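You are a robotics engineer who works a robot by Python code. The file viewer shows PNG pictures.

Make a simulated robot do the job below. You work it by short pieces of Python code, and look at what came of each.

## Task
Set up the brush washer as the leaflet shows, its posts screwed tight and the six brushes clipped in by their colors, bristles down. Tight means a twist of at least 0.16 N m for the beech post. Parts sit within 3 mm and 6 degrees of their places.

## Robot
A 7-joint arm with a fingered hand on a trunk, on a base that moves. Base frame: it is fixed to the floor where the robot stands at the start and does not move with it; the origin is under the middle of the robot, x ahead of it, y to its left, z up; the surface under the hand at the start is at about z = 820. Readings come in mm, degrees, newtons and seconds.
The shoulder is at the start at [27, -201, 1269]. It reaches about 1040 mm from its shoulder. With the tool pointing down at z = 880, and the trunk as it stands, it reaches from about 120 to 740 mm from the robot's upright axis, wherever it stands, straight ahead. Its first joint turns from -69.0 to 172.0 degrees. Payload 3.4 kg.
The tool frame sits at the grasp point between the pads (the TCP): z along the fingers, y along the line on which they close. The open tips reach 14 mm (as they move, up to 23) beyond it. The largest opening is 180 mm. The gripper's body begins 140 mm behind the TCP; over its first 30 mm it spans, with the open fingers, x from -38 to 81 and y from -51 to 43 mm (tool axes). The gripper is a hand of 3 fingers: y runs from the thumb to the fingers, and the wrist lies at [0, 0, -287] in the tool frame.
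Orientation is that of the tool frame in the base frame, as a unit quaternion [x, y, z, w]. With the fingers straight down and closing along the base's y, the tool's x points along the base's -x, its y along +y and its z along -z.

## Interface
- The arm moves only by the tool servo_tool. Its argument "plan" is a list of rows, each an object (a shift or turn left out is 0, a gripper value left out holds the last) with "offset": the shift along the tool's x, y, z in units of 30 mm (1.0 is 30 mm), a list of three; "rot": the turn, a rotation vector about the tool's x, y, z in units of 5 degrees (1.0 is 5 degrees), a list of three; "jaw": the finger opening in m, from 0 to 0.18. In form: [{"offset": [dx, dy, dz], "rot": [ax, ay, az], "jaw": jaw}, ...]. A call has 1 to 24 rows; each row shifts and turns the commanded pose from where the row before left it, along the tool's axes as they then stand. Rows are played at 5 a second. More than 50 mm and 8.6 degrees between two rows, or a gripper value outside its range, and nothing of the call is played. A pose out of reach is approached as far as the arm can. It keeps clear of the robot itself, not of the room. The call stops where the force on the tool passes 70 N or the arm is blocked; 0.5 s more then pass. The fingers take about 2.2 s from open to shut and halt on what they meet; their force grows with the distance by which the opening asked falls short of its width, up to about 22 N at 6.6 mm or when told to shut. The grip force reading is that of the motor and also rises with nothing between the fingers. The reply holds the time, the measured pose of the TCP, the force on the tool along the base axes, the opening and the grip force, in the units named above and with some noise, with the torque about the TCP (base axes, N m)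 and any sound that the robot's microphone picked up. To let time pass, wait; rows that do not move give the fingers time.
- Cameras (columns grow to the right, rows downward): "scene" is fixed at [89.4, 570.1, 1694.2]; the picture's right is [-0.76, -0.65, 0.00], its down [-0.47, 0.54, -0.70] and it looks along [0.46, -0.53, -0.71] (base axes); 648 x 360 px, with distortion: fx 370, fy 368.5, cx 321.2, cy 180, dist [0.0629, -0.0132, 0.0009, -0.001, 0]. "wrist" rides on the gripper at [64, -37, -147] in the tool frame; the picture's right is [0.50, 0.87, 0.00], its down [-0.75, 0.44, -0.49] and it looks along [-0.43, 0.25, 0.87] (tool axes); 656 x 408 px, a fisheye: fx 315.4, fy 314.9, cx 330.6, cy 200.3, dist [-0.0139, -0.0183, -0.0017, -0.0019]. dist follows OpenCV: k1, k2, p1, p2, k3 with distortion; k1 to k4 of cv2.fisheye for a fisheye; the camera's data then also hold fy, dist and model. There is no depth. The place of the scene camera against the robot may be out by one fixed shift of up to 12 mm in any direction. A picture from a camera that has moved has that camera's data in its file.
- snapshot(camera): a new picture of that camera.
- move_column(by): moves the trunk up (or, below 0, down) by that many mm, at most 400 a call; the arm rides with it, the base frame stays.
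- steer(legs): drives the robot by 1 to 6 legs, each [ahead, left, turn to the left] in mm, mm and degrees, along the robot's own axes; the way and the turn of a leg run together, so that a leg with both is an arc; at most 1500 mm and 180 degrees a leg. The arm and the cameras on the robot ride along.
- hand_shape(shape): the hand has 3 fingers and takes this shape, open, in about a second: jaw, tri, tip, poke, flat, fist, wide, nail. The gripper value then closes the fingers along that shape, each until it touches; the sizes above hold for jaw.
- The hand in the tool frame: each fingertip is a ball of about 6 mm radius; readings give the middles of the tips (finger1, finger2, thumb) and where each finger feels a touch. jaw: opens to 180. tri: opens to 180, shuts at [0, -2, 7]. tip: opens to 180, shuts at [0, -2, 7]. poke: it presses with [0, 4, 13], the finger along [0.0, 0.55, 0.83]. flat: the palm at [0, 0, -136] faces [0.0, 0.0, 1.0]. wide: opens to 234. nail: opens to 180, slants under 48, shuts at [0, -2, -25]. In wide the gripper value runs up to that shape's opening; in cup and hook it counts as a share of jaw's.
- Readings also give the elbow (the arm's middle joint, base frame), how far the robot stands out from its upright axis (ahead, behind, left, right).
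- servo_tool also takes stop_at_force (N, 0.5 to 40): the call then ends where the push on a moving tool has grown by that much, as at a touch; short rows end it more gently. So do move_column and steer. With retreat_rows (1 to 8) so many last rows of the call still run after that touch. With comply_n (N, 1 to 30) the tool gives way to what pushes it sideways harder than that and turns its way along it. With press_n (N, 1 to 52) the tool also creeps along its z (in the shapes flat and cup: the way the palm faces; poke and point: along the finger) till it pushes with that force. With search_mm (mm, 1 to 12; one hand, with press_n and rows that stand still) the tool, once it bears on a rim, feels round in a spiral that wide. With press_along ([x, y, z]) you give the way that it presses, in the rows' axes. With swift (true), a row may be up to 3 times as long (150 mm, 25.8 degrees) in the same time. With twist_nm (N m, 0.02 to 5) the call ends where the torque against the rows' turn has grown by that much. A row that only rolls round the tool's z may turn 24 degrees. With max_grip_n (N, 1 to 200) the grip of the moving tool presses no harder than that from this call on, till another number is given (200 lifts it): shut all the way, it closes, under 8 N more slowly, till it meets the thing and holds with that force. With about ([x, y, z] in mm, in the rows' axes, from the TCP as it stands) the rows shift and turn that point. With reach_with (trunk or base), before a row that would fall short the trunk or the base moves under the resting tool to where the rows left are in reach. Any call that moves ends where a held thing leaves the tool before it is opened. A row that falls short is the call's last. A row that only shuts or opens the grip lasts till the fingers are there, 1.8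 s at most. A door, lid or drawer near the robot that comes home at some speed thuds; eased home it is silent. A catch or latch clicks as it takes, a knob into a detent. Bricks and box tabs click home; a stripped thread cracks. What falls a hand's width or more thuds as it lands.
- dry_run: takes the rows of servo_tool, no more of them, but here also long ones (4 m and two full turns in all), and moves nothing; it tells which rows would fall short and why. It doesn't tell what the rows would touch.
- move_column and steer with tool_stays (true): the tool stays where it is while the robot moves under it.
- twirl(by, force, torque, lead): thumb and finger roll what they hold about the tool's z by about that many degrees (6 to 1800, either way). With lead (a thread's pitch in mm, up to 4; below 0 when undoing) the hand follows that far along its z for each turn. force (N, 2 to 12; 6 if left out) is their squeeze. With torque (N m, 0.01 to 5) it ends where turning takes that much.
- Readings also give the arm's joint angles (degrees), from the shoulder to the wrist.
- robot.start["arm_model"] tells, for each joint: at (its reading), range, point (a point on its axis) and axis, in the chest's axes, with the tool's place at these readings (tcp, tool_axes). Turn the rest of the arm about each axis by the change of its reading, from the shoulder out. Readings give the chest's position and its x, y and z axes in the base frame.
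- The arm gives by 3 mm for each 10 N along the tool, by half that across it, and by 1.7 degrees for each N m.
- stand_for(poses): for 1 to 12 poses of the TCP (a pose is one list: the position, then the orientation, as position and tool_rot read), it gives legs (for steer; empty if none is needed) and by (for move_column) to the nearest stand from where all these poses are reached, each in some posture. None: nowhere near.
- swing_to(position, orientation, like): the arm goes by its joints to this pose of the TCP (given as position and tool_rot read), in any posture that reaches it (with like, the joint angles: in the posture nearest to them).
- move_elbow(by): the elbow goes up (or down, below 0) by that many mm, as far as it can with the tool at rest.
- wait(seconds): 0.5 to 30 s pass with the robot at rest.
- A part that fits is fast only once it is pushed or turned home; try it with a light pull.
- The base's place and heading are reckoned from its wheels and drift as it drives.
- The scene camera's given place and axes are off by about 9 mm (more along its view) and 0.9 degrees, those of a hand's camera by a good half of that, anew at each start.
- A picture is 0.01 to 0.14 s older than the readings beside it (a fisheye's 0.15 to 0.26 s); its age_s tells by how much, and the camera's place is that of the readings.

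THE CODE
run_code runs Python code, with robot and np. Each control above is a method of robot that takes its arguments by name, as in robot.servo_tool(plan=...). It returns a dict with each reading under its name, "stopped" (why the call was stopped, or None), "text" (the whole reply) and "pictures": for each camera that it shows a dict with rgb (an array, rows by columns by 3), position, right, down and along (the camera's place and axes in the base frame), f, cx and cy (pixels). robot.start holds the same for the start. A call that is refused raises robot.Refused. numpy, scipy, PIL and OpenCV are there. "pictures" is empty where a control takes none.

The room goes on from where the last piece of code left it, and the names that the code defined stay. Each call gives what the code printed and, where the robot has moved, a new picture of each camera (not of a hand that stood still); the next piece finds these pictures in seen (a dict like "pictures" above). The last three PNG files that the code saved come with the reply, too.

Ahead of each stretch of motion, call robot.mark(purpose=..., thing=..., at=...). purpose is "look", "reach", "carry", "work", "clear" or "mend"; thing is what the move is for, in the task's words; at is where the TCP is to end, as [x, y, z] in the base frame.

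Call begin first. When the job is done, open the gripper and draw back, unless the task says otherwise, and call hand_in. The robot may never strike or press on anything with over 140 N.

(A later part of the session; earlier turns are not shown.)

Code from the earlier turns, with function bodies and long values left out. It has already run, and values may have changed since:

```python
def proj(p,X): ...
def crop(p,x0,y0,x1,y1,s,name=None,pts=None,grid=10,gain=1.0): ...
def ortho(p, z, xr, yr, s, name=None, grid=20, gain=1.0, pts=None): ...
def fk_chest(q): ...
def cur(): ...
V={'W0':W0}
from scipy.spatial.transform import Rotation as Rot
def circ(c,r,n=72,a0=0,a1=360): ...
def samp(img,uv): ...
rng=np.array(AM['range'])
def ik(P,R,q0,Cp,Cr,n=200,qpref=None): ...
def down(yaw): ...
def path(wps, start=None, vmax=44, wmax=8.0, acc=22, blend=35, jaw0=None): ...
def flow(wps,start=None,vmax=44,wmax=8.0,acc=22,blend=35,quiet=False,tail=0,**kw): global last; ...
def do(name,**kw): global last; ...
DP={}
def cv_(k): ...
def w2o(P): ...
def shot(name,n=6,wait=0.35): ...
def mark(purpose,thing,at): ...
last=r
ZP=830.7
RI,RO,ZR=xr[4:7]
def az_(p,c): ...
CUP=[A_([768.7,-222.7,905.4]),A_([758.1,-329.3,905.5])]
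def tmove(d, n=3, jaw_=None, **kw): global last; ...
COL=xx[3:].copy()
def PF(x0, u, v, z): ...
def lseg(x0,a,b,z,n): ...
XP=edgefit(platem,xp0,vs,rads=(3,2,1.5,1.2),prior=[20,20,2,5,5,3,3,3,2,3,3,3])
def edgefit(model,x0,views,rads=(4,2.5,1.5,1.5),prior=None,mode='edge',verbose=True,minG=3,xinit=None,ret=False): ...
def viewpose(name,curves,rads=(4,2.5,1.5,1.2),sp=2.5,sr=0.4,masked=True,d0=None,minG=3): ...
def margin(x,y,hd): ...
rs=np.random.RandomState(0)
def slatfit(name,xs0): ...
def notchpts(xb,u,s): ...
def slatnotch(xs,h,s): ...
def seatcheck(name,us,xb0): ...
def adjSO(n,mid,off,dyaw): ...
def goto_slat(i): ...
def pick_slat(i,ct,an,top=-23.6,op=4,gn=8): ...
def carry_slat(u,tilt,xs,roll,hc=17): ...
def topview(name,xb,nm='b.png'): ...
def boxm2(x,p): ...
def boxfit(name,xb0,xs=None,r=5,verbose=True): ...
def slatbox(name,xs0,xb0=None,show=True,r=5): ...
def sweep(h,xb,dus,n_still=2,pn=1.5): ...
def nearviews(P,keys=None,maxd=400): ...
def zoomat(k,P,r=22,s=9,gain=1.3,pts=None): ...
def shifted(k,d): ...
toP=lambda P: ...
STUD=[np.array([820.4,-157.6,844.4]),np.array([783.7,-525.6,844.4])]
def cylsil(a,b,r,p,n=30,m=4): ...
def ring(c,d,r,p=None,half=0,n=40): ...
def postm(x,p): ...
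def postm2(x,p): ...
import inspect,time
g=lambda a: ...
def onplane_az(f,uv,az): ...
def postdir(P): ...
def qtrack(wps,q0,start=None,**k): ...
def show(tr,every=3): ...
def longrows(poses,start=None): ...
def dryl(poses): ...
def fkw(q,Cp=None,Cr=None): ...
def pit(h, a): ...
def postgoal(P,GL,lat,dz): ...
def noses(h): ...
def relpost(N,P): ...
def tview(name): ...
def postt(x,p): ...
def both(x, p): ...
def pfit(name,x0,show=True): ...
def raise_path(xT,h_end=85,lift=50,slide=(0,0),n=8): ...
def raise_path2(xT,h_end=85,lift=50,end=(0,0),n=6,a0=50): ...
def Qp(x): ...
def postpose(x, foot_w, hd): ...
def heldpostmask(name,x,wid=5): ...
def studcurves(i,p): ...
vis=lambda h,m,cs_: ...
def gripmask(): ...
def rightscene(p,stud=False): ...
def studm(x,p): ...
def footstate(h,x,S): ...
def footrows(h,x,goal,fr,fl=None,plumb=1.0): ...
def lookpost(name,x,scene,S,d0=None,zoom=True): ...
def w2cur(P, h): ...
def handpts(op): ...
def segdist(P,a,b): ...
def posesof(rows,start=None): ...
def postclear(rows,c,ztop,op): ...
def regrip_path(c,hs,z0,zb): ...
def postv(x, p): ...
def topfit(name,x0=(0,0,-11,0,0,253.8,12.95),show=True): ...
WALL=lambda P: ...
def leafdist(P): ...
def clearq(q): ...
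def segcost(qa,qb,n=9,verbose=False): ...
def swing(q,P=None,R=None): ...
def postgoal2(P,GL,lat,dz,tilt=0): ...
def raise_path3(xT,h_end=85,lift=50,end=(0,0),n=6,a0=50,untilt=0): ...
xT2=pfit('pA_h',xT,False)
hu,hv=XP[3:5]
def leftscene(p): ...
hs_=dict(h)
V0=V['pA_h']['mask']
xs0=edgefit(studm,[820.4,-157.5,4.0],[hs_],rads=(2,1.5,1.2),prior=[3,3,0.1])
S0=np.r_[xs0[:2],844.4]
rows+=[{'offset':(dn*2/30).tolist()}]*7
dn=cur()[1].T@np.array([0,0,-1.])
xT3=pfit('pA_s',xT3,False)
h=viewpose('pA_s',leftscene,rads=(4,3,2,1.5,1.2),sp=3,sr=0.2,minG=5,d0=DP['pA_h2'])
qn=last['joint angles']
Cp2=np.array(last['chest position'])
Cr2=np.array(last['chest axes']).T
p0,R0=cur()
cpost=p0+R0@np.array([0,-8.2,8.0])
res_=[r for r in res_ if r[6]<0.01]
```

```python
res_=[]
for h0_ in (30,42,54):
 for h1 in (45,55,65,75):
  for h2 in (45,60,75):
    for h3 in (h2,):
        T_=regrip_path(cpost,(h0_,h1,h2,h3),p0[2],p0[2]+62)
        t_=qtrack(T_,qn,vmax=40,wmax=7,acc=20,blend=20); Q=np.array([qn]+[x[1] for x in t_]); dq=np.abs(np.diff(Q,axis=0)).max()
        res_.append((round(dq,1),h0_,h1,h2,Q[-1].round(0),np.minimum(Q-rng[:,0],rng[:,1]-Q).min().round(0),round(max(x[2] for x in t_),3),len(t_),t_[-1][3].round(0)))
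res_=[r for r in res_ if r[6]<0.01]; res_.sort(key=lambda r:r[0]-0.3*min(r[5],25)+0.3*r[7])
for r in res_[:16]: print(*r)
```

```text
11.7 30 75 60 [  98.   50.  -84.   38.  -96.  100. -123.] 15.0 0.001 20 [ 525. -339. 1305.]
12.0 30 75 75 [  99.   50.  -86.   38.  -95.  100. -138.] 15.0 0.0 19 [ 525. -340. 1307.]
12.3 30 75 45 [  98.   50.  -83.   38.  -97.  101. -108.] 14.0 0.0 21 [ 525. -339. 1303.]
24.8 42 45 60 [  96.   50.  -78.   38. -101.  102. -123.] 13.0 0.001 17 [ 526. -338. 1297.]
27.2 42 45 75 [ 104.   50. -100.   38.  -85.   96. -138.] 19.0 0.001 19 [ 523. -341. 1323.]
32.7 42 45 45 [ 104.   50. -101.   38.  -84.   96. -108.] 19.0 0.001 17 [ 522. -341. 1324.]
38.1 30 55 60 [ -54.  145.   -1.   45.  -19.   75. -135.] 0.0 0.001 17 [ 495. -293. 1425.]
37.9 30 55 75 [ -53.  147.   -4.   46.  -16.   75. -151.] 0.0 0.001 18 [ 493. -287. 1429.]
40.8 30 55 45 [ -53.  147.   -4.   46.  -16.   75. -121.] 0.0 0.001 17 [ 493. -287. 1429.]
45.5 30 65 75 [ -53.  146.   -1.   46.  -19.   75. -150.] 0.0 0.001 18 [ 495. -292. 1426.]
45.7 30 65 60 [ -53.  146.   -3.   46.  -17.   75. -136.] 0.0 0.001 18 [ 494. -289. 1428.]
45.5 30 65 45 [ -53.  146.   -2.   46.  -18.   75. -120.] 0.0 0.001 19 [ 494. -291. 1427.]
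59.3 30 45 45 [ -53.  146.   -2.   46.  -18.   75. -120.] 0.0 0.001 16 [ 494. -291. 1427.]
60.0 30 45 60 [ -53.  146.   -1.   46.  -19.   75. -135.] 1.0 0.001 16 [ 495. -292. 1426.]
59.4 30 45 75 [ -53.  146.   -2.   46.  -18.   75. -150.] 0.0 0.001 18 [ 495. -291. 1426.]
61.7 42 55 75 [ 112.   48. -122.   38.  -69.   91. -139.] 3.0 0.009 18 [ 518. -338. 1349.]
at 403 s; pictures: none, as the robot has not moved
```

```python
OBST=[(np.r_[w2o(STUD[1])[:2],830],np.r_[w2o(STUD[1])[:2],1113],13)]
def regrip_path2(c,hs,As,z0,zb):
    W=[]
    for a,hd in zip(As,hs):
        R=pit(hd,a); z=z0+(zb-z0)*min(1,(90-a)/40+0.25); yo=-11*min(1,a/35); W.append((np.r_[c[:2],z]-R@np.array([0,yo,7.]),R))
    return W
for hs,As in [((30,75,70,70),(74,50,25,0)),((45,78,75,70),(76,52,25,0)),((55,80,75,70),(78,55,25,0)),((50,72,72,70),(84,65,30,0)),((40,85,80,70),(76,52,25,0)),((35,80,70,60),(76,52,25,0)),((60,70,70,70),(82,55,25,0))]:
    T_=regrip_path2(cpost,hs,As,p0[2],p0[2]+62); t_=qtrack(T_,qn,vmax=40,wmax=7,acc=20,blend=20); Q=np.array([qn]+[x[1] for x in t_]); dq=np.abs(np.diff(Q,axis=0)).max()
    rows=path(T_,vmax=40,wmax=7,acc=20,blend=20)
    print(hs,As,round(dq),Q[-1].round(0),'j2max',Q[:,1].max().round(0),'margin',np.minimum(Q-rng[:,0],rng[:,1]-Q).min().round(0),len(t_),'other %.0f'%min(clearq(q)[0] for q in Q[3:]),'own',postclear(rows,cpost,1090,86).min(),robot.dry_run(plan=rows)['text'][:22])
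```

```text
(30, 75, 70, 70) (74, 50, 25, 0) 25 [  90.   49.  -62.   38. -112.  106. -134.] j2max 94.0 margin 9.0 19 other 55 own 12.0 every row is in reach

(45, 78, 75, 70) (76, 52, 25, 0) 74 [ -65.  142.   -6.   26. -164.  -87.   21.] j2max 142.0 margin 0.0 20 other -14 own 11.0 every row is in reach

(55, 80, 75, 70) (78, 55, 25, 0) 69 [ -66.  146.  -10.   24. -164.  -89.   24.] j2max 146.0 margin 0.0 20 other -12 own 11.0 every row is in reach

(50, 72, 72, 70) (84, 65, 30, 0) 47 [ -57.  146.  -12.   40. -164.  -78.   21.] j2max 146.0 margin 0.0 20 other 8 own 11.0 would fall short: row 
(40, 85, 80, 70) (76, 52, 25, 0) 67 [ -61.  142.   -8.   32. -164.  -84.   20.] j2max 142.0 margin 0.0 21 other -8 own 12.0 every row is in reach

(35, 80, 70, 60) (76, 52, 25, 0) 54 [ 119.   44. -147.   40.  -50.   84. -126.] j2max 95.0 margin 0.0 20 other 47 own 12.0 every row is in reach

(60, 70, 70, 70) (82, 55, 25, 0) 55 [  90.   41. -146.    2. -164.  -94.   20.] j2max 90.0 margin 0.0 20 other -26 own 11.0 every row is in reach
at 403 s; pictures: scene, wrist
```

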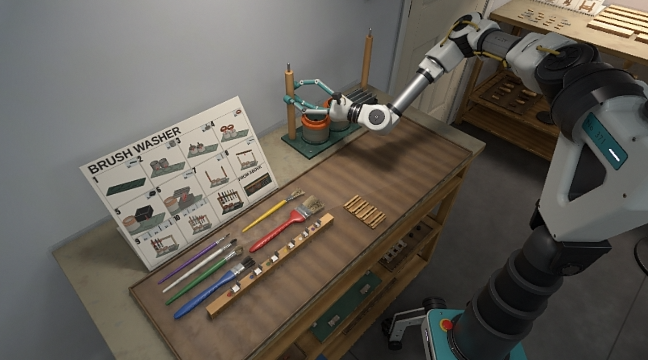

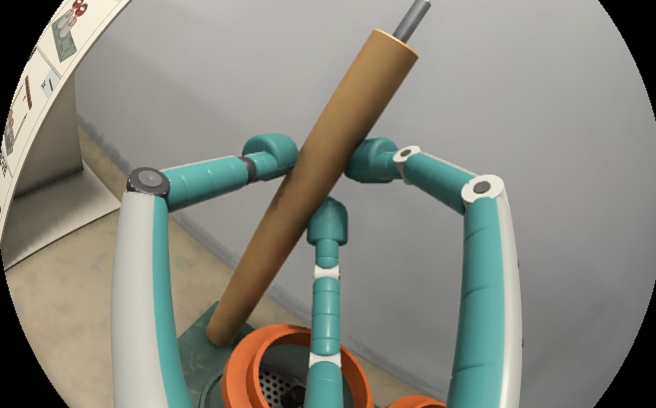

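```python
def track(poses,q0,lam=0.002,sub=2,start=None):
    q=np.array(q0,float); Q=[q.copy()]; pp,Rp=start if start else cur(); emax=0
    for p1,R1 in poses:
        rv=Rot.from_matrix(R1@Rp.T).as_rotvec()
        for k in range(1,sub+1):
            Pc=Cr2.T@(pp+(p1-pp)*k/sub-Cp2); Rc_=Cr2.T@Rot.from_rotvec(rv*k/sub).as_matrix()@Rp
            for i in range(4):
                p,Rt,pts,axs=fk_chest(q); M=Rc_@Rt.T; e=np.r_[(Pc-p)/300,0.5*np.array([M[2,1]-M[1,2],M[0,2]-M[2,0],M[1,0]-M[0,1]])]
                if np.linalg.norm(e)<1.5e-3: break
                J=np.vstack([np.cross(axs,p-pts).T/300,axs.T]); dq=np.degrees(J.T@np.linalg.solve(J@J.T+lam*np.eye(6),e)); q=np.clip(q+dq*min(1,15/np.abs(dq).max()),rng[:,0],rng[:,1])
            emax=max(emax,np.linalg.norm(e))
        Q.append(q.copy()); pp,Rp=p1,R1
    return np.array(Q),emax
As=np.array([90,78,64,50,35,18,0.])
def rg_poses(par,n=18):
    hs=np.r_[15,par[:6]]; out=[]
    from scipy.interpolate import PchipInterpolator as PC
    fh=PC(np.linspace(0,1,7),hs); fa=PC(np.linspace(0,1,7),np.r_[90,par[6:11],0])
    for s in np.linspace(0,1,n+1)[1:]:
        a=float(fa(s)); R=pit(float(fh(s)),a); z=p0[2]+62*min(1,s/par[11]); yo=-8.2-2.8*min(1,s*5); yo*=min(1,max(a,0)/35)
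        out.append((np.r_[cpost[:2],z]-R@np.array([0,yo,7.]),R))
    return out
def rg_cost(par,verbose=False):
    P=rg_poses(par); J=0; ang=[np.degrees(Rot.from_matrix(a[1].T@b[1]).magnitude()) for a,b in zip([(p0,R0)]+P[:-1],P)]
    J+=20*(np.maximum(0,np.array(ang)-8)**2).sum()
    for dq,lam in (([0]*7,0.002),([5,0,-5,0,1,0,0],0.01),([-5,0,5,0,-1,0,0],0.0005)):
        q_,_,_=ik(p0,R0,np.array(qn)+dq,Cp2,Cr2); Q,em=track(P,q_,lam,1); D=np.diff(Q,axis=0)
        J+=(D**2).sum()/30+np.abs(D).max()*3+3e3*max(0,em-0.01)+(np.maximum(0,14-np.minimum(Q-rng[:,0],rng[:,1]-Q))**2).sum()*0.3
        if verbose: print(Q[-1].round(0),'maxstep',np.abs(D).max().round(0),'j2max',Q[:,1].max().round(0),'margin',np.minimum(Q-rng[:,0],rng[:,1]-Q).min().round(0),round(em,3))
    return J
t0=time.time(); par=np.array([25,45,68,72,66,62,78,65,50,35,18,0.45]); best=rg_cost(par,True); print(best,time.time()-t0)
sg=np.r_[[5]*6,[3]*5,0.08]
while time.time()-t0<50:
    c=par+sg*rs.randn(12)*(rs.rand(12)<0.5); c[11]=np.clip(c[11],0.25,0.9); J=rg_cost(c)
    if J<best: best,par=J,c
print(best,par.round(1)); rg_cost(par,True)
```

```text
[  88.   48.  -54.   39. -118.  108. -126.] maxstep 31.0 j2max 94.0 margin 7.0 0.008
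[  96.   50.  -77.   38. -101.  102. -125.] maxstep 20.0 j2max 94.0 margin 13.0 0.016
[ -53.  147.   -6.   47.  -14.   74. -139.] maxstep 33.0 j2max 147.0 margin 0.0 0.029
1288.7727752272472 0.23787355422973633
438.0700873167524 [28.  44.6 62.  64.9 67.5 62.  82.2 65.5 50.  34.9 14.7  0.6]
[  99.   50.  -85.   38.  -95.  100. -125.] maxstep 15.0 j2max 93.0 margin 15.0 0.0
[  99.   50.  -87.   38.  -94.   99. -124.] maxstep 15.0 j2max 93.0 margin 16.0 0.002
[  99.   50.  -87.   38.  -94.  100. -125.] maxstep 15.0 j2max 93.0 margin 15.0 0.001
at 403 s; pictures: none, as the robot has not moved
```

```python
P=rg_poses(par,20); Q,_=track(P,qn); print(Q[::2].round(0))
Cp_=Cp2.copy()
for d in ([8,0,0],[-8,0,0],[0,8,0],[0,-8,0],[0,0,10],[0,0,-10]):
    Cp2=Cp_+d; q_,_,_=ik(p0,R0,qn,Cp2,Cr2); Q,em=track(P,q_,0.002,2); print(d,Q[-1].round(0),np.abs(np.diff(Q,axis=0)).max().round(0),round(em,3))
Cp2=Cp_
rows=longrows(P); print(postclear(rows,cpost,1090,86), max(np.linalg.norm(r['rot'])*5 for r in rows))
pe,Re=P[-1]; r=dryl(P+[(pe+[0,0,70],Re),(np.array([650,50,1050.]),Re),(np.array([500,230,880.]),Re)])
```

```text
[[  51.   77.  -93.  104.  -43.  -67. -137.]
 [  53.   83.  -92.  104.  -46.  -53. -134.]
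 [  56.   89.  -90.  103.  -50.  -33. -130.]
 [  60.   93.  -85.   98.  -51.   -7. -130.]
 [  67.   91.  -82.   89.  -47.   20. -138.]
 [  72.   86.  -78.   78.  -56.   43. -137.]
 [  79.   81.  -76.   72.  -67.   58. -131.]
 [  86.   74.  -76.   65.  -77.   72. -127.]
 [  92.   65.  -79.   55.  -85.   85. -127.]
 [  97.   57.  -83.   47.  -91.   94. -127.]
 [  99.   50.  -86.   38.  -95.  100. -125.]]
[8, 0, 0] [  96.   51.  -79.   41.  -99.  102. -123.] 14.0 0.001
[-8, 0, 0] [ 101.   48.  -91.   34.  -92.   98. -127.] 14.0 0.005
[0, 8, 0] [ 104.   51.  -99.   38.  -86.   97. -125.] 16.0 0.009
[0, -8, 0] [  93.   48.  -68.   37. -108.  104. -125.] 19.0 0.01
[0, 0, 10] [ 102.   50.  -96.   38.  -88.   96. -124.] 14.0 0.008
[0, 0, -10] [  93.   49.  -68.   38. -108.  105. -126.] 18.0 0.004
[12. 13. 14. 15. 16. 18. 19. 19. 19. 19. 19. 19. 19. 20. 22. 24. 26. 27.
 29. 30.] 7.838464310736379
every row is in reach
at 403 s; pictures: scene, wrist
```

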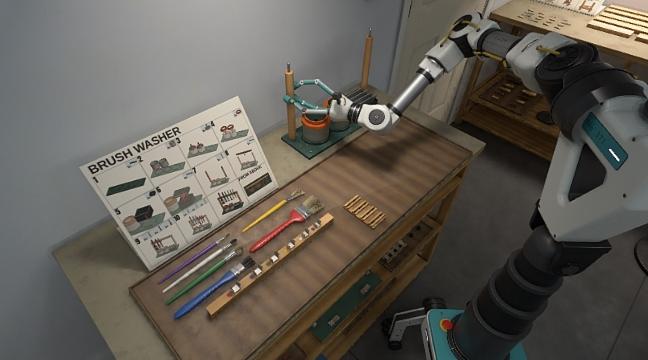

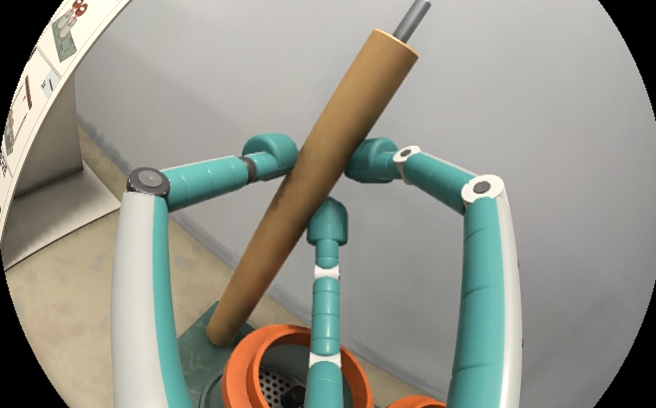

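```python
mark('reach','beech post',P[-1][0])
r=do('servo_tool',plan=[{'jaw':0.086}]+rows,stop_at_force=8)
h=shot('pA_t',8)
def topfit2(name):
    f=tview(name); f.pop('mask',None); img=np.asarray(f['rgb'],np.float32); best=[]
    for x in np.arange(-8,8.1,1):
        for y in np.arange(-8,8.1,1):
            for z in (-14,-11,-8):
                cs_=postv([x,y,z,0,0,253.8,12.95],f)[:3]; tot=0
                for cv in cs_:
                    uv=proj(f,cv); t=np.gradient(uv,axis=0); t/=np.linalg.norm(t,axis=1)[:,None]; nn=np.stack([-t[:,1],t[:,0]],1)
                    tot+=np.sqrt(np.linalg.norm(samp(img,(uv+1.2*nn)[None])-samp(img,(uv-1.2*nn)[None]),axis=2)[0]).sum()
                best.append((tot,x,y,z))
    b=max(best); return topfit(name,[b[1],b[2],b[3],0,0,253.8,12.95])
xv=topfit2('pA_t')
```

```text
t 409.2 stopped: None | pos [822.3, -148.1, 1077.0] z [-0.001 -0.003 -1.   ] y [ 0.883 -0.469  0.001] F [-0.4, -0.2, 0.2] T [0.02, -0.01, 0.02] open 85.6 gf 0.0
   q [100.0, 51.0, -89.4, 40.8, -92.4, 98.9, -122.5] tips [[43.0, 23.8, 6.6], [-43.4, 24.2, 7.0], [-0.2, -49.4, 6.5]]
    {"joints allow a turn about the tool's z of": [290.0, -40.0]}
[ -3.7   -0.79 -13.66   0.16  -0.15 253.8   12.95] n 126 med 0.21
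at 409 s; pictures: scene, wrist, a.png
```

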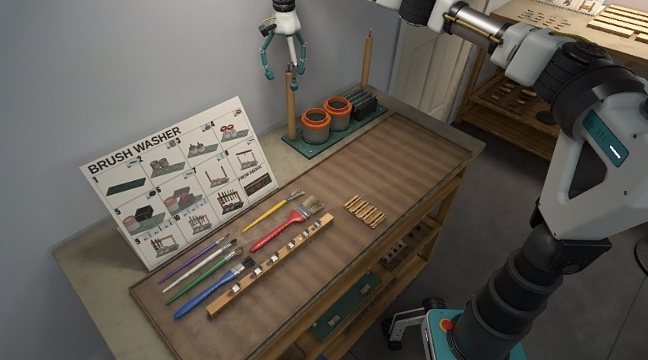

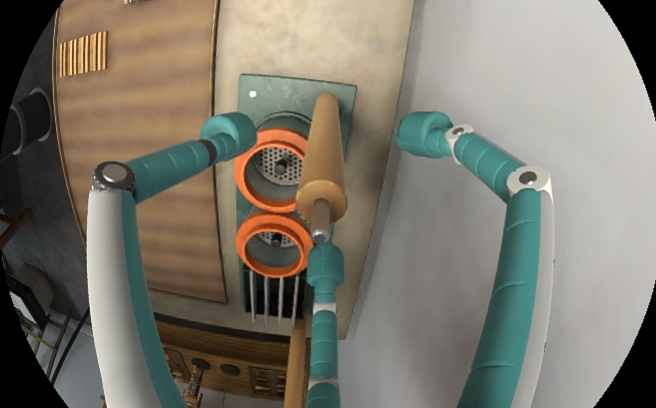

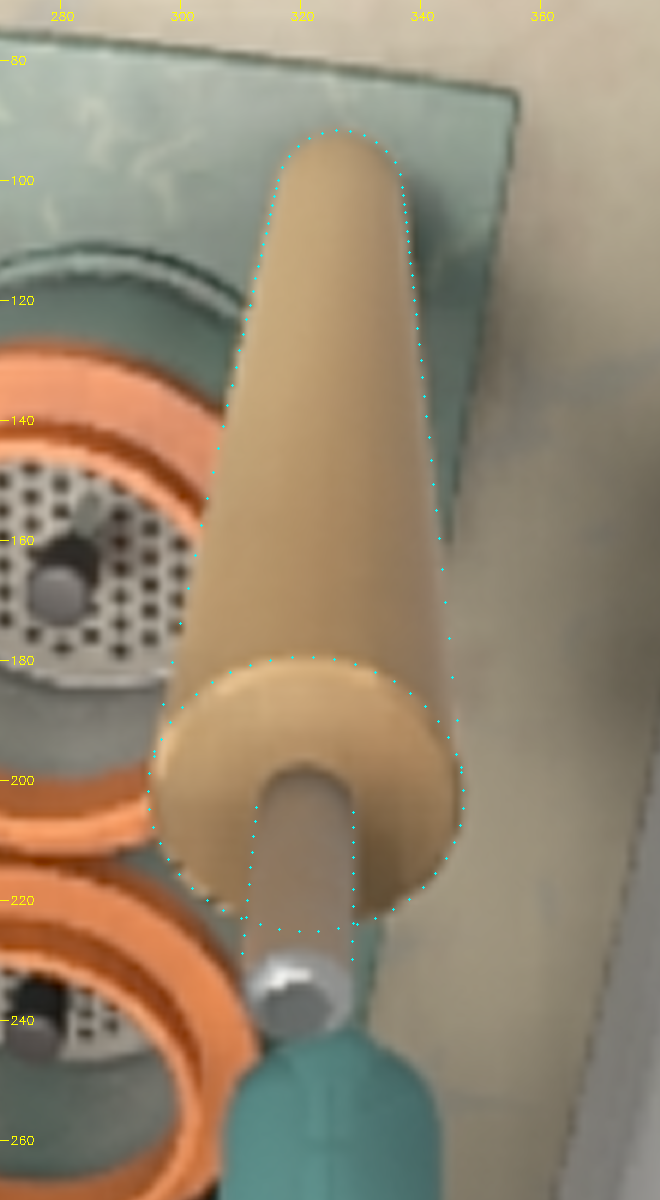

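```python
r=tmove([-3.1,-0.8,0],3,jaw_=34,max_grip_n=200)
h=shot('pA_t2',6); xv=topfit2('pA_t2')
if np.hypot(xv[0],xv[1])<1.8:
    mark('work','beech post',cur()[0]-[0,0,5])
    r=do('twirl',by=1800,force=8,torque=0.24,lead=1.25)
    h=shot('pA_w1',6); xv=topfit2('pA_w1')
```

```text
t 410.4 stopped: None | pos [819.7, -149.4, 1078.1] z [ 0.001 -0.002 -1.   ] y [ 0.883 -0.469  0.002] F [0.0, 0.3, 0.3] T [0.03, 0.03, -0.01] open 37.0 gf 2.7
   q [100.1, 51.6, -89.4, 41.9, -92.4, 99.0, -122.1] tips [[20.1, 11.7, 5.6], [-19.4, 11.0, 6.5], [0.6, -23.8, 7.0]]
    {"joints allow a turn about the tool's z of": [290.0, -40.0]}
[ -0.06  -0.76 -13.29   0.33   0.28 253.8   12.95] n 129 med 0.23
t 475.7 stopped: None | pos [820.1, -149.3, 1072.8] z [ 0.     0.002 -1.   ] y [0.475 0.88  0.002] F [-0.1, 1.0, 0.3] T [-0.02, -0.01, 0.0] open 39.1 gf 0.0
   q [91.6, 51.3, -69.9, 42.8, -105.3, 103.5, 147.8] tips [[22.2, 13.0, 6.2], [-21.9, 12.8, 7.3], [-0.1, -26.1, 7.4]]
    {'mean force': [0.13, -0.22, -0.12], 'fingers rolled': 1170.0, 'strokes': 7}
[ -0.49  -0.82 -14.55   0.44   0.04 253.8   12.95] n 134 med 0.2
at 476 s; pictures: scene, wrist, a.png
```

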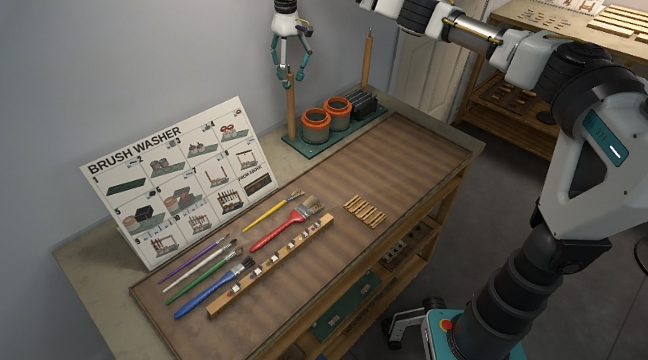

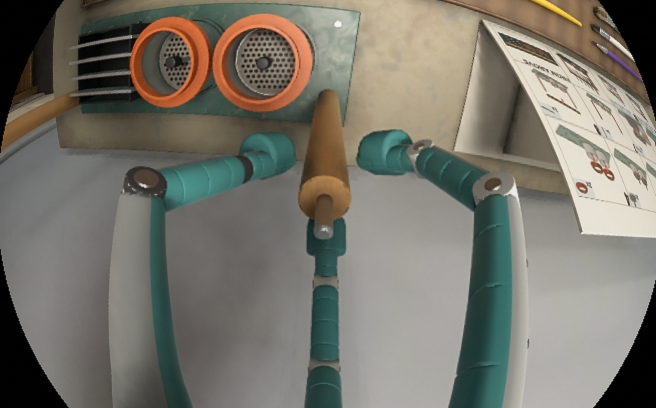

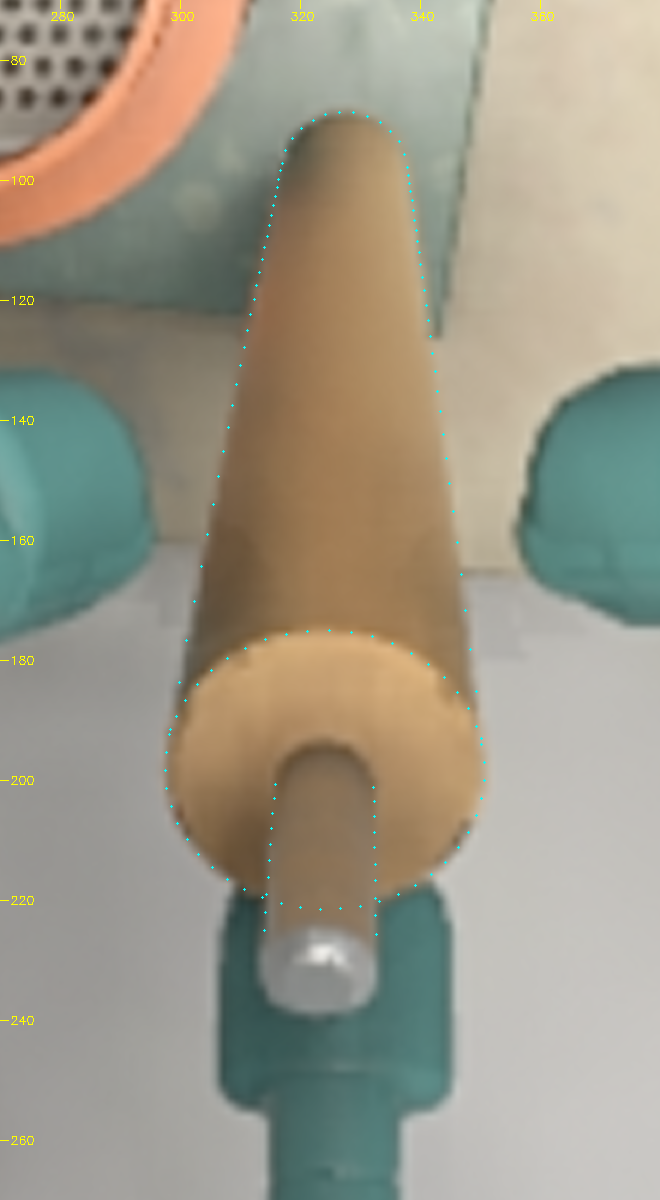

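```python
r=do('twirl',by=900,force=8,torque=0.24,lead=1.25); print(r['text'][-200:])
h=shot('pA_w2',6); xv=topfit2('pA_w2')
for k in ('pA_t2','pA_w1','pA_w2'):
    x=topfit2(k); t,R=cv_(k)['T']; print(k,'top',(t+R@x[:3]).round(1))
```

```text
t 564.7 stopped: the twist at the wrist rose to the torque asked for | pos [823.6, -161.2, 1064.3] z [-0.015 -0.004 -1.   ] y [-0.924 -0.382  0.016] F [-3.4, 1.8, 0.0] T [0.0, 0.02, 0.03] open 34.7 gf 0.0
   q [91.9, 51.5, -71.8, 40.3, -104.4, 102.9, 4.7] tips [[19.9, 11.6, 7.1], [-23.2, 13.3, 8.0], [0.9, -22.3, 7.9]]
    {'mean force': [-0.86, -0.71, -0.13], 'touch': [None, [-20.1, 8.7, 7.8], None], 'fingers rolled': 586.0, 'strokes': 10}
1.4, 1274.1]
chest axes: [[0.7681, 0.6398, -0.0245], [-0.6399, 0.7684, 0.0051], [0.0221, 0.0118, 0.9997]]
fingers rolled: 586.0
strokes: 10
stopped: the twist at the wrist rose to the torque asked for
[-11.56  -2.7   -2.89   0.46  -1.09 253.8   12.95] n 105 med 0.29
[ -0.06  -0.76 -13.29   0.33   0.28 253.8   12.95] n 129 med 0.23
pA_t2 top [ 817.3 -157.2 1091. ]
[ -0.49  -0.82 -14.55   0.44   0.04 253.8   12.95] n 134 med 0.2
pA_w1 top [ 818.5 -157.5 1087.3]
[-11.56  -2.7   -2.89   0.46  -1.09 253.8   12.95] n 105 med 0.29
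pA_w2 top [ 819.3 -157.6 1067.7]
at 565 s; pictures: scene, wrist, a.png
```

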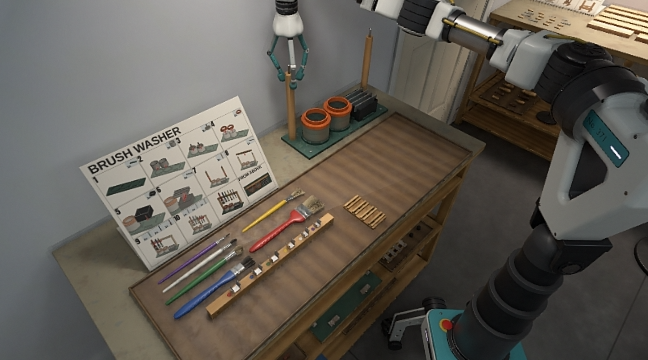

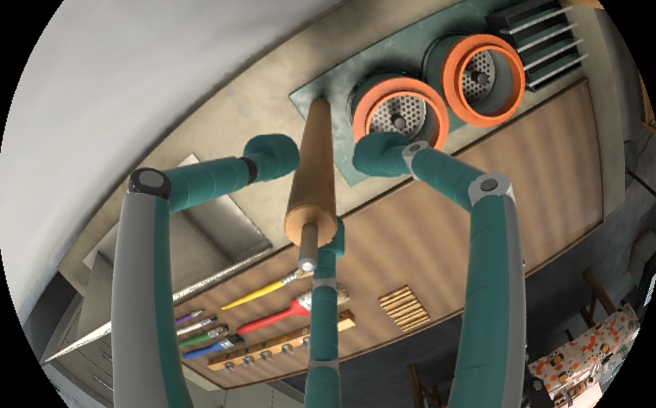

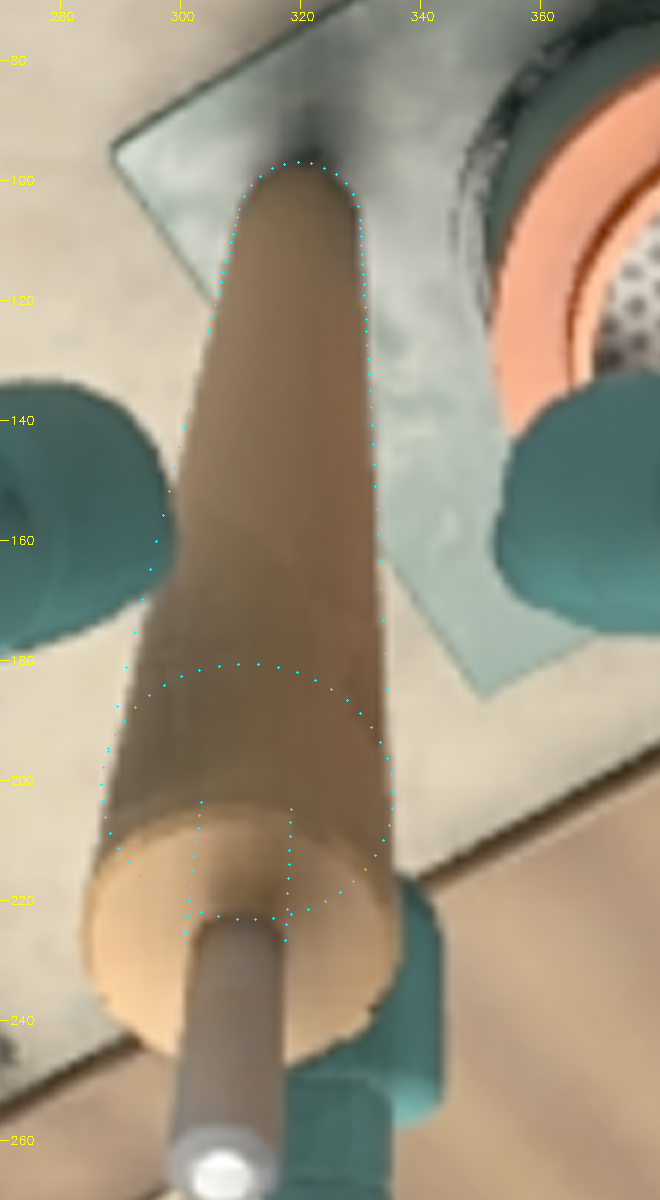

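```python
xv=topfit('pA_w2',[-11,-1.5,-20.5,0.4,-1,253.8,12.95],False); h=cv_('pA_w2'); t,R=h['T']; print('top',(t+R@xv[:3]).round(1))
f=tview('pA_w2')
sc_=[lseg(XP[:3],(hu,hv-3),(hu,-hv),ZP,60),lseg(XP[:3],(hu-3,hv),(-hu,hv),ZP,30),lseg(XP[:3],(-hu,hv-3),(-hu,-hv),ZP,60)]+[circ((*CUP[i][:2],921.5),COL[1],40) for i in (0,1)]
crop(h,260,0,600,290,4,'a.png',pts=np.vstack([proj(f,np.vstack(postv(xv,f))),proj(h,np.vstack(sc_))]),grid=20,gain=1.2)
```

```text
[-12.81  -1.45 -20.18   0.9   -0.33 253.8   12.95] n 108 med 0.3
top [ 817.9 -156.8 1085. ]
at 565 s; pictures: a.png
```

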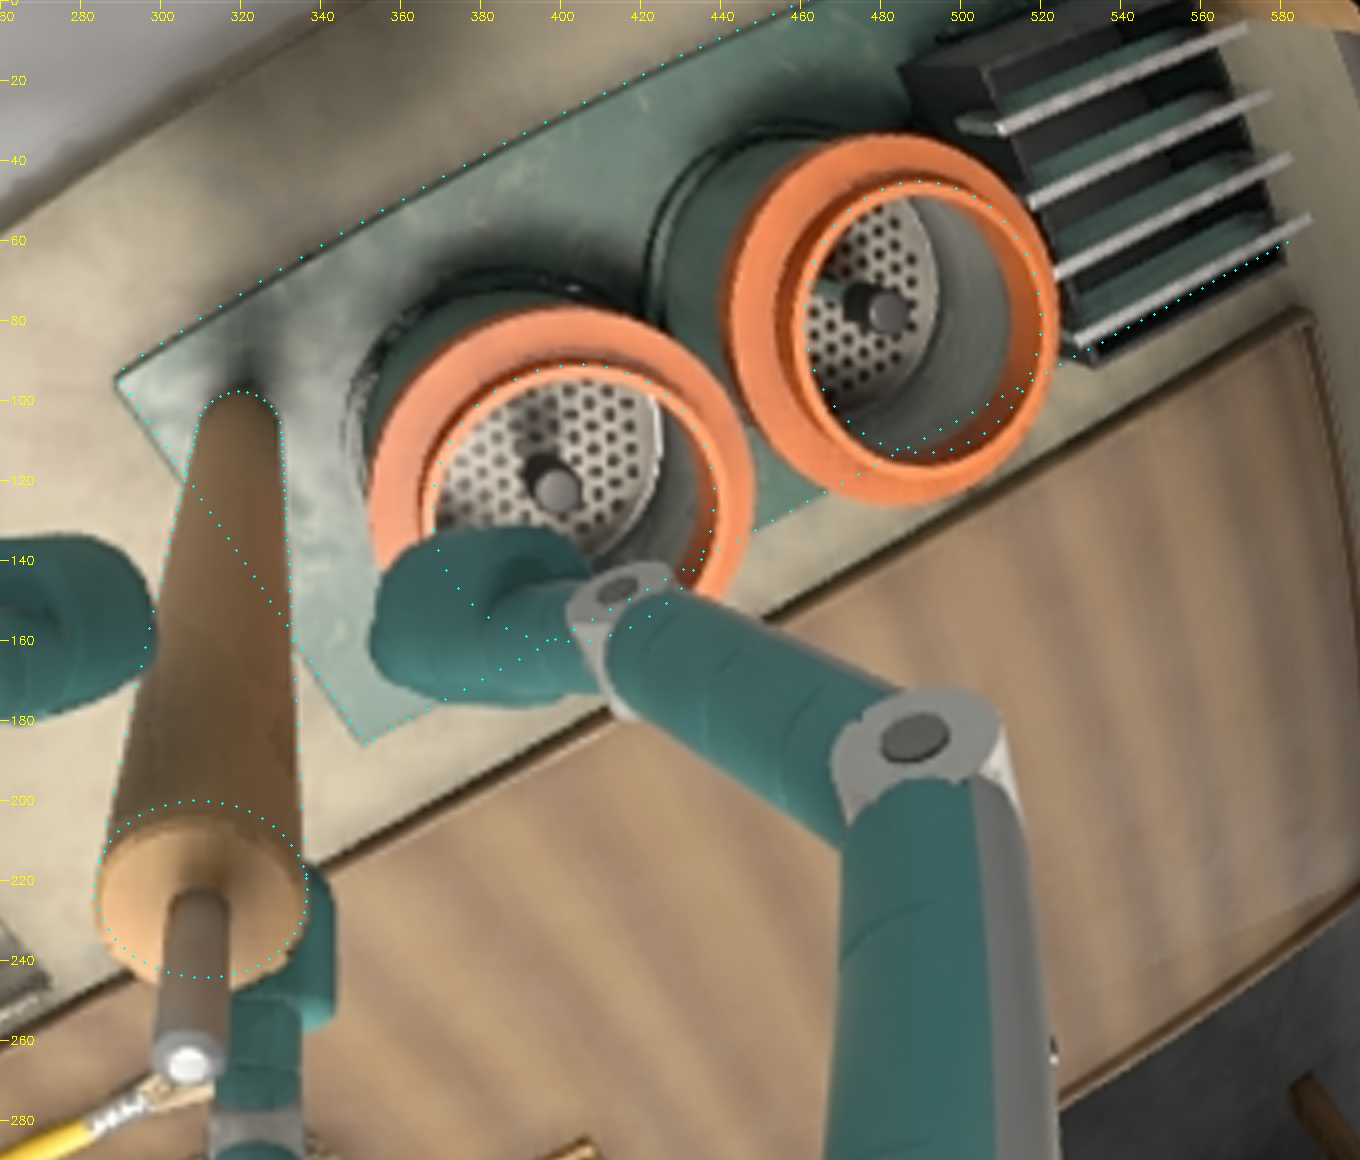

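```python
mark('mend','beech post',cur()[0]+cur()[1]@np.array([-13,-1.3,-4]))
p0,R0=cur(); yaw=np.degrees(np.arctan2(-R0[0,1],R0[1,1]))
r=flow([(p0+R0@np.array([-12.6,-1.3,-4]),down(yaw))],vmax=6,acc=3)
h=shot('pA_w3',6); xv=topfit2('pA_w3')
```

```text
t 566.1 stopped: None | pos [820.7, -151.8, 1069.0] z [ 0.001 -0.003 -1.   ] y [-0.923 -0.384  0.001] F [-1.9, 0.2, -0.9] T [0.01, 0.0, 0.03] open 33.5 gf 0.0
   q [92.0, 51.4, -71.6, 42.3, -104.3, 102.9, 6.6] tips [[19.9, 11.6, 7.1], [-17.3, 9.3, 6.2], [0.9, -22.3, 7.9]]
    {'touch': [None, [-13.5, 5.7, 6.2], None], "joints allow a turn about the tool's z of": [160.0, -170.0]}
[ -3.92  -1.33 -17.25   0.43  -0.03 253.8   12.95] n 131 med 0.2
at 566 s; pictures: scene, wrist, a.png
```

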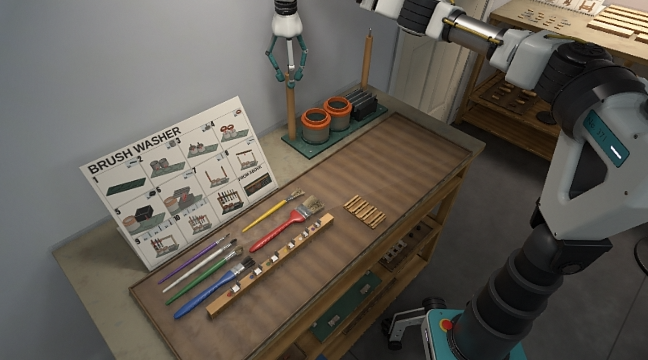

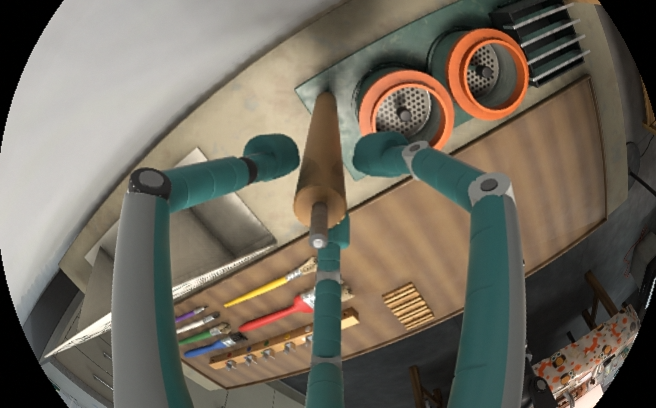

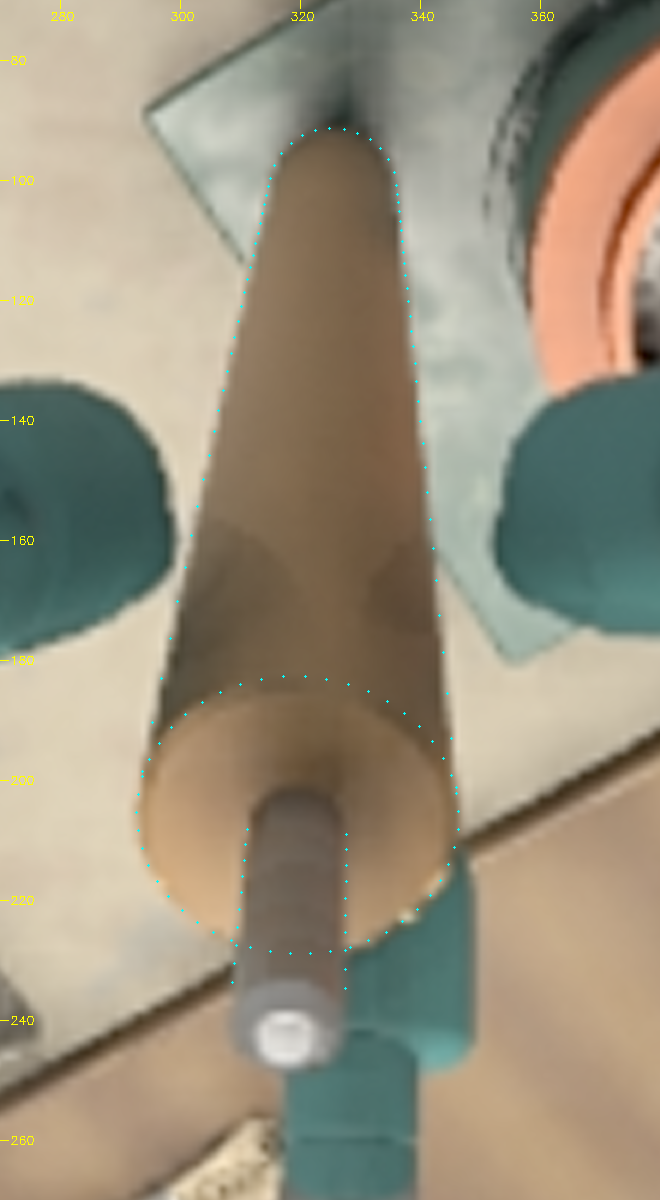

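```python
r=tmove([-3.9,-1.2,0],3,jaw_=38)
h=shot('pA_w4',6); xv=topfit2('pA_w4')
```

```text
t 567.5 stopped: None | pos [819.4, -146.3, 1067.9] z [ 0.002 -0.001 -1.   ] y [-0.924 -0.382 -0.001] F [0.4, -0.4, -0.9] T [-0.04, 0.0, -0.01] open 37.8 gf 0.0
   q [92.0, 50.9, -71.6, 42.3, -104.3, 102.8, 7.2] tips [[22.0, 13.1, 7.2], [-20.5, 11.7, 7.2], [0.1, -25.5, 7.1]]
    {"joints allow a turn about the tool's z of": [160.0, -170.0]}
[  2.12   1.4  -17.28   0.32   0.05 253.8   12.95] n 128 med 0.22
at 568 s; pictures: scene, wrist, a.png
```

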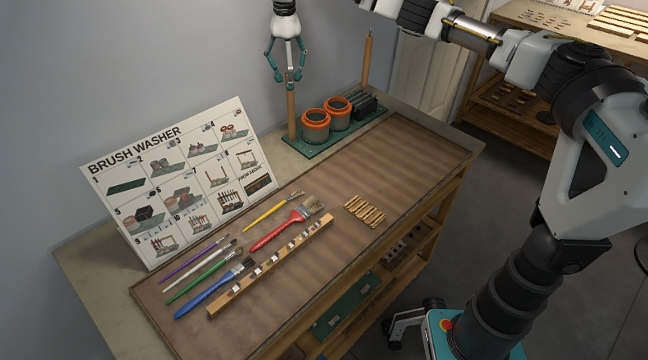

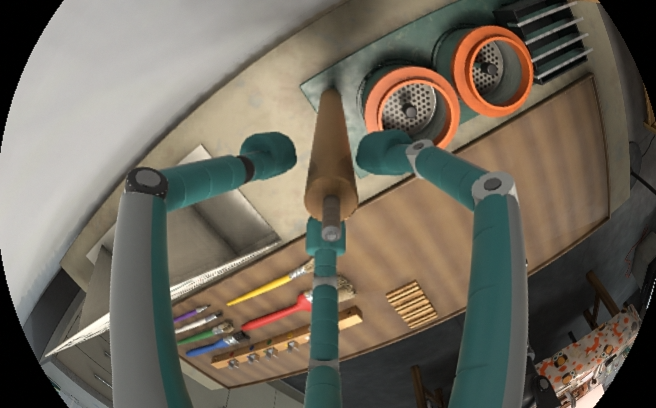

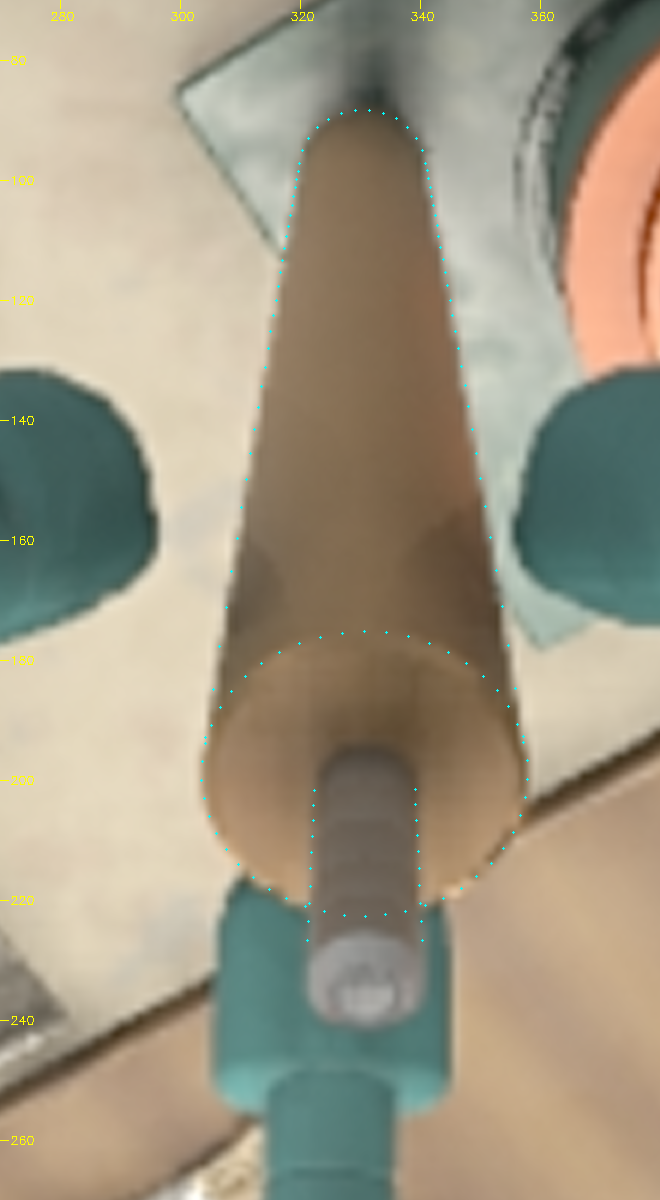

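```python
mark('work','beech post',cur()[0])
r=do('servo_tool',plan=[{'offset':[1.4/30,1.0/30,0]},{'jaw':0.016},{},{}],max_grip_n=22)
r=do('servo_tool',plan=[{'rot':[0,0,0.6]}]*14,twist_nm=0.24)
print(r['wrist_torque'],r['text'][-250:])
```

```text
t 569.0 stopped: None | pos [818.8, -147.3, 1065.8] z [ 0.001 -0.003 -1.   ] y [-0.924 -0.382  0.001] F [1.3, 0.1, 0.4] T [-0.01, 0.04, 0.02] open 27.5 gf 22.4
   q [91.8, 51.3, -71.6, 42.7, -104.2, 102.8, 7.2] tips [[13.7, 7.5, 5.4], [-13.5, 8.1, 6.2], [0.1, -15.2, 5.2]]
    {'mean force': [0.25, 0.29, -0.05], 'touch': [[12.5, 6.6, 5.5], [-10.5, 5.7, 5.9], [-0.8, -12.0, 5.1]], "joints allow a turn about the tool's z of": [160.0, -170.0]}
t 571.0 stopped: stopped in row 6: the torque grew by the amount asked; the commanded pose is now the measured one | pos [819.4, -146.8, 1065.9] z [-0.001 -0.007 -1.   ] y [-0.992 -0.126  0.002] F [-0.6, 1.6, -0.1] T [-0.02, 0.02, 0.26] open 27.5 gf 22.4
   q [91.7, 51.0, -71.2, 42.4, -104.7, 103.0, 22.2] tips [[17.2, 6.2, 5.8], [-9.6, 10.0, 3.9], [-0.2, -16.1, 4.8]]
    {'touch': [[13.6, 4.8, 5.0], [-7.5, 7.2, 5.6], [1.3, -12.5, 4.8]], "joints allow a turn about the tool's z of": [150.0, -190.0], 'stopped in row 6': 'the torque grew by the amount asked; the commanded pose is now the measured one'}
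[-0.02, 0.02, 0.26]  281.0, 258.0, 625.0]
chest position: [6.8, -160.8, 1275.7]
chest axes: [[0.7682, 0.6397, -0.0251], [-0.6398, 0.7685, 0.0052], [0.0226, 0.0121, 0.9997]]
stopped in row 6: the torque grew by the amount asked; the commanded pose is now the measured one
at 571 s; pictures: scene, wrist
```

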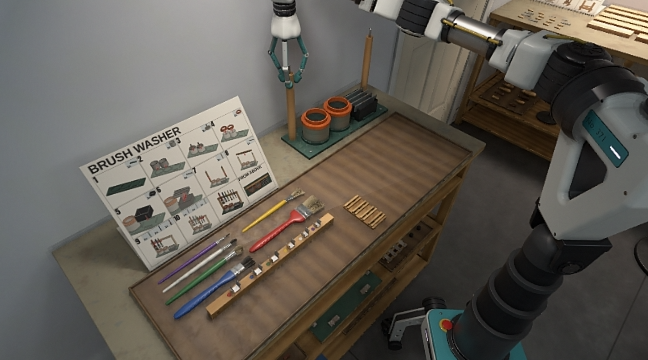

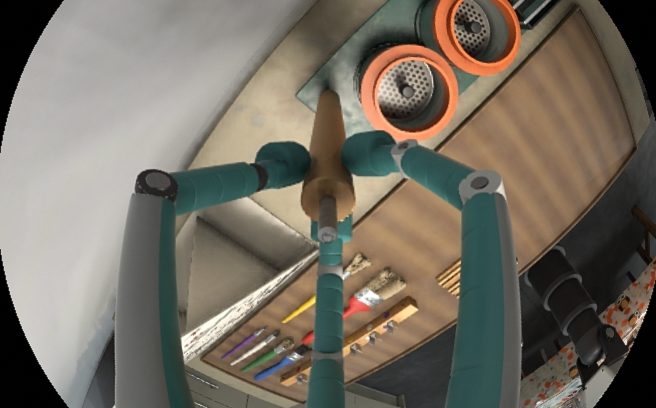

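```python
for hd in (-5,10,25,39.6,55):
    out=[]
    for y in (-161,-50,50,120,200):
        xs_=[x for x in range(-150,150,5) if margin(x,y,hd)>=20]; out.append(max(xs_) if xs_ else None)
    print(hd,out)
v=cv_('pB_a'); ortho(v,850,(460,700),(0,520),3.3,'a.png',grid=20,gain=1.1)
v=cv_('W1'); ortho(v,850,(460,700),(0,520),3.3,'b.png',grid=20,gain=1.1)
v=cv_('W2'); ortho(v,850,(460,700),(0,520),3.3,'c.png',grid=20,gain=1.1)
```

```text
-5 [65, 75, 85, 90, 100]
10 [25, 35, 40, 50, 55]
25 [0, 10, 15, 25, 30]
39.6 [-5, 5, 15, 20, 30]
55 [5, 15, 25, 30, 35]
at 571 s; pictures: a.png, b.png, c.png
```

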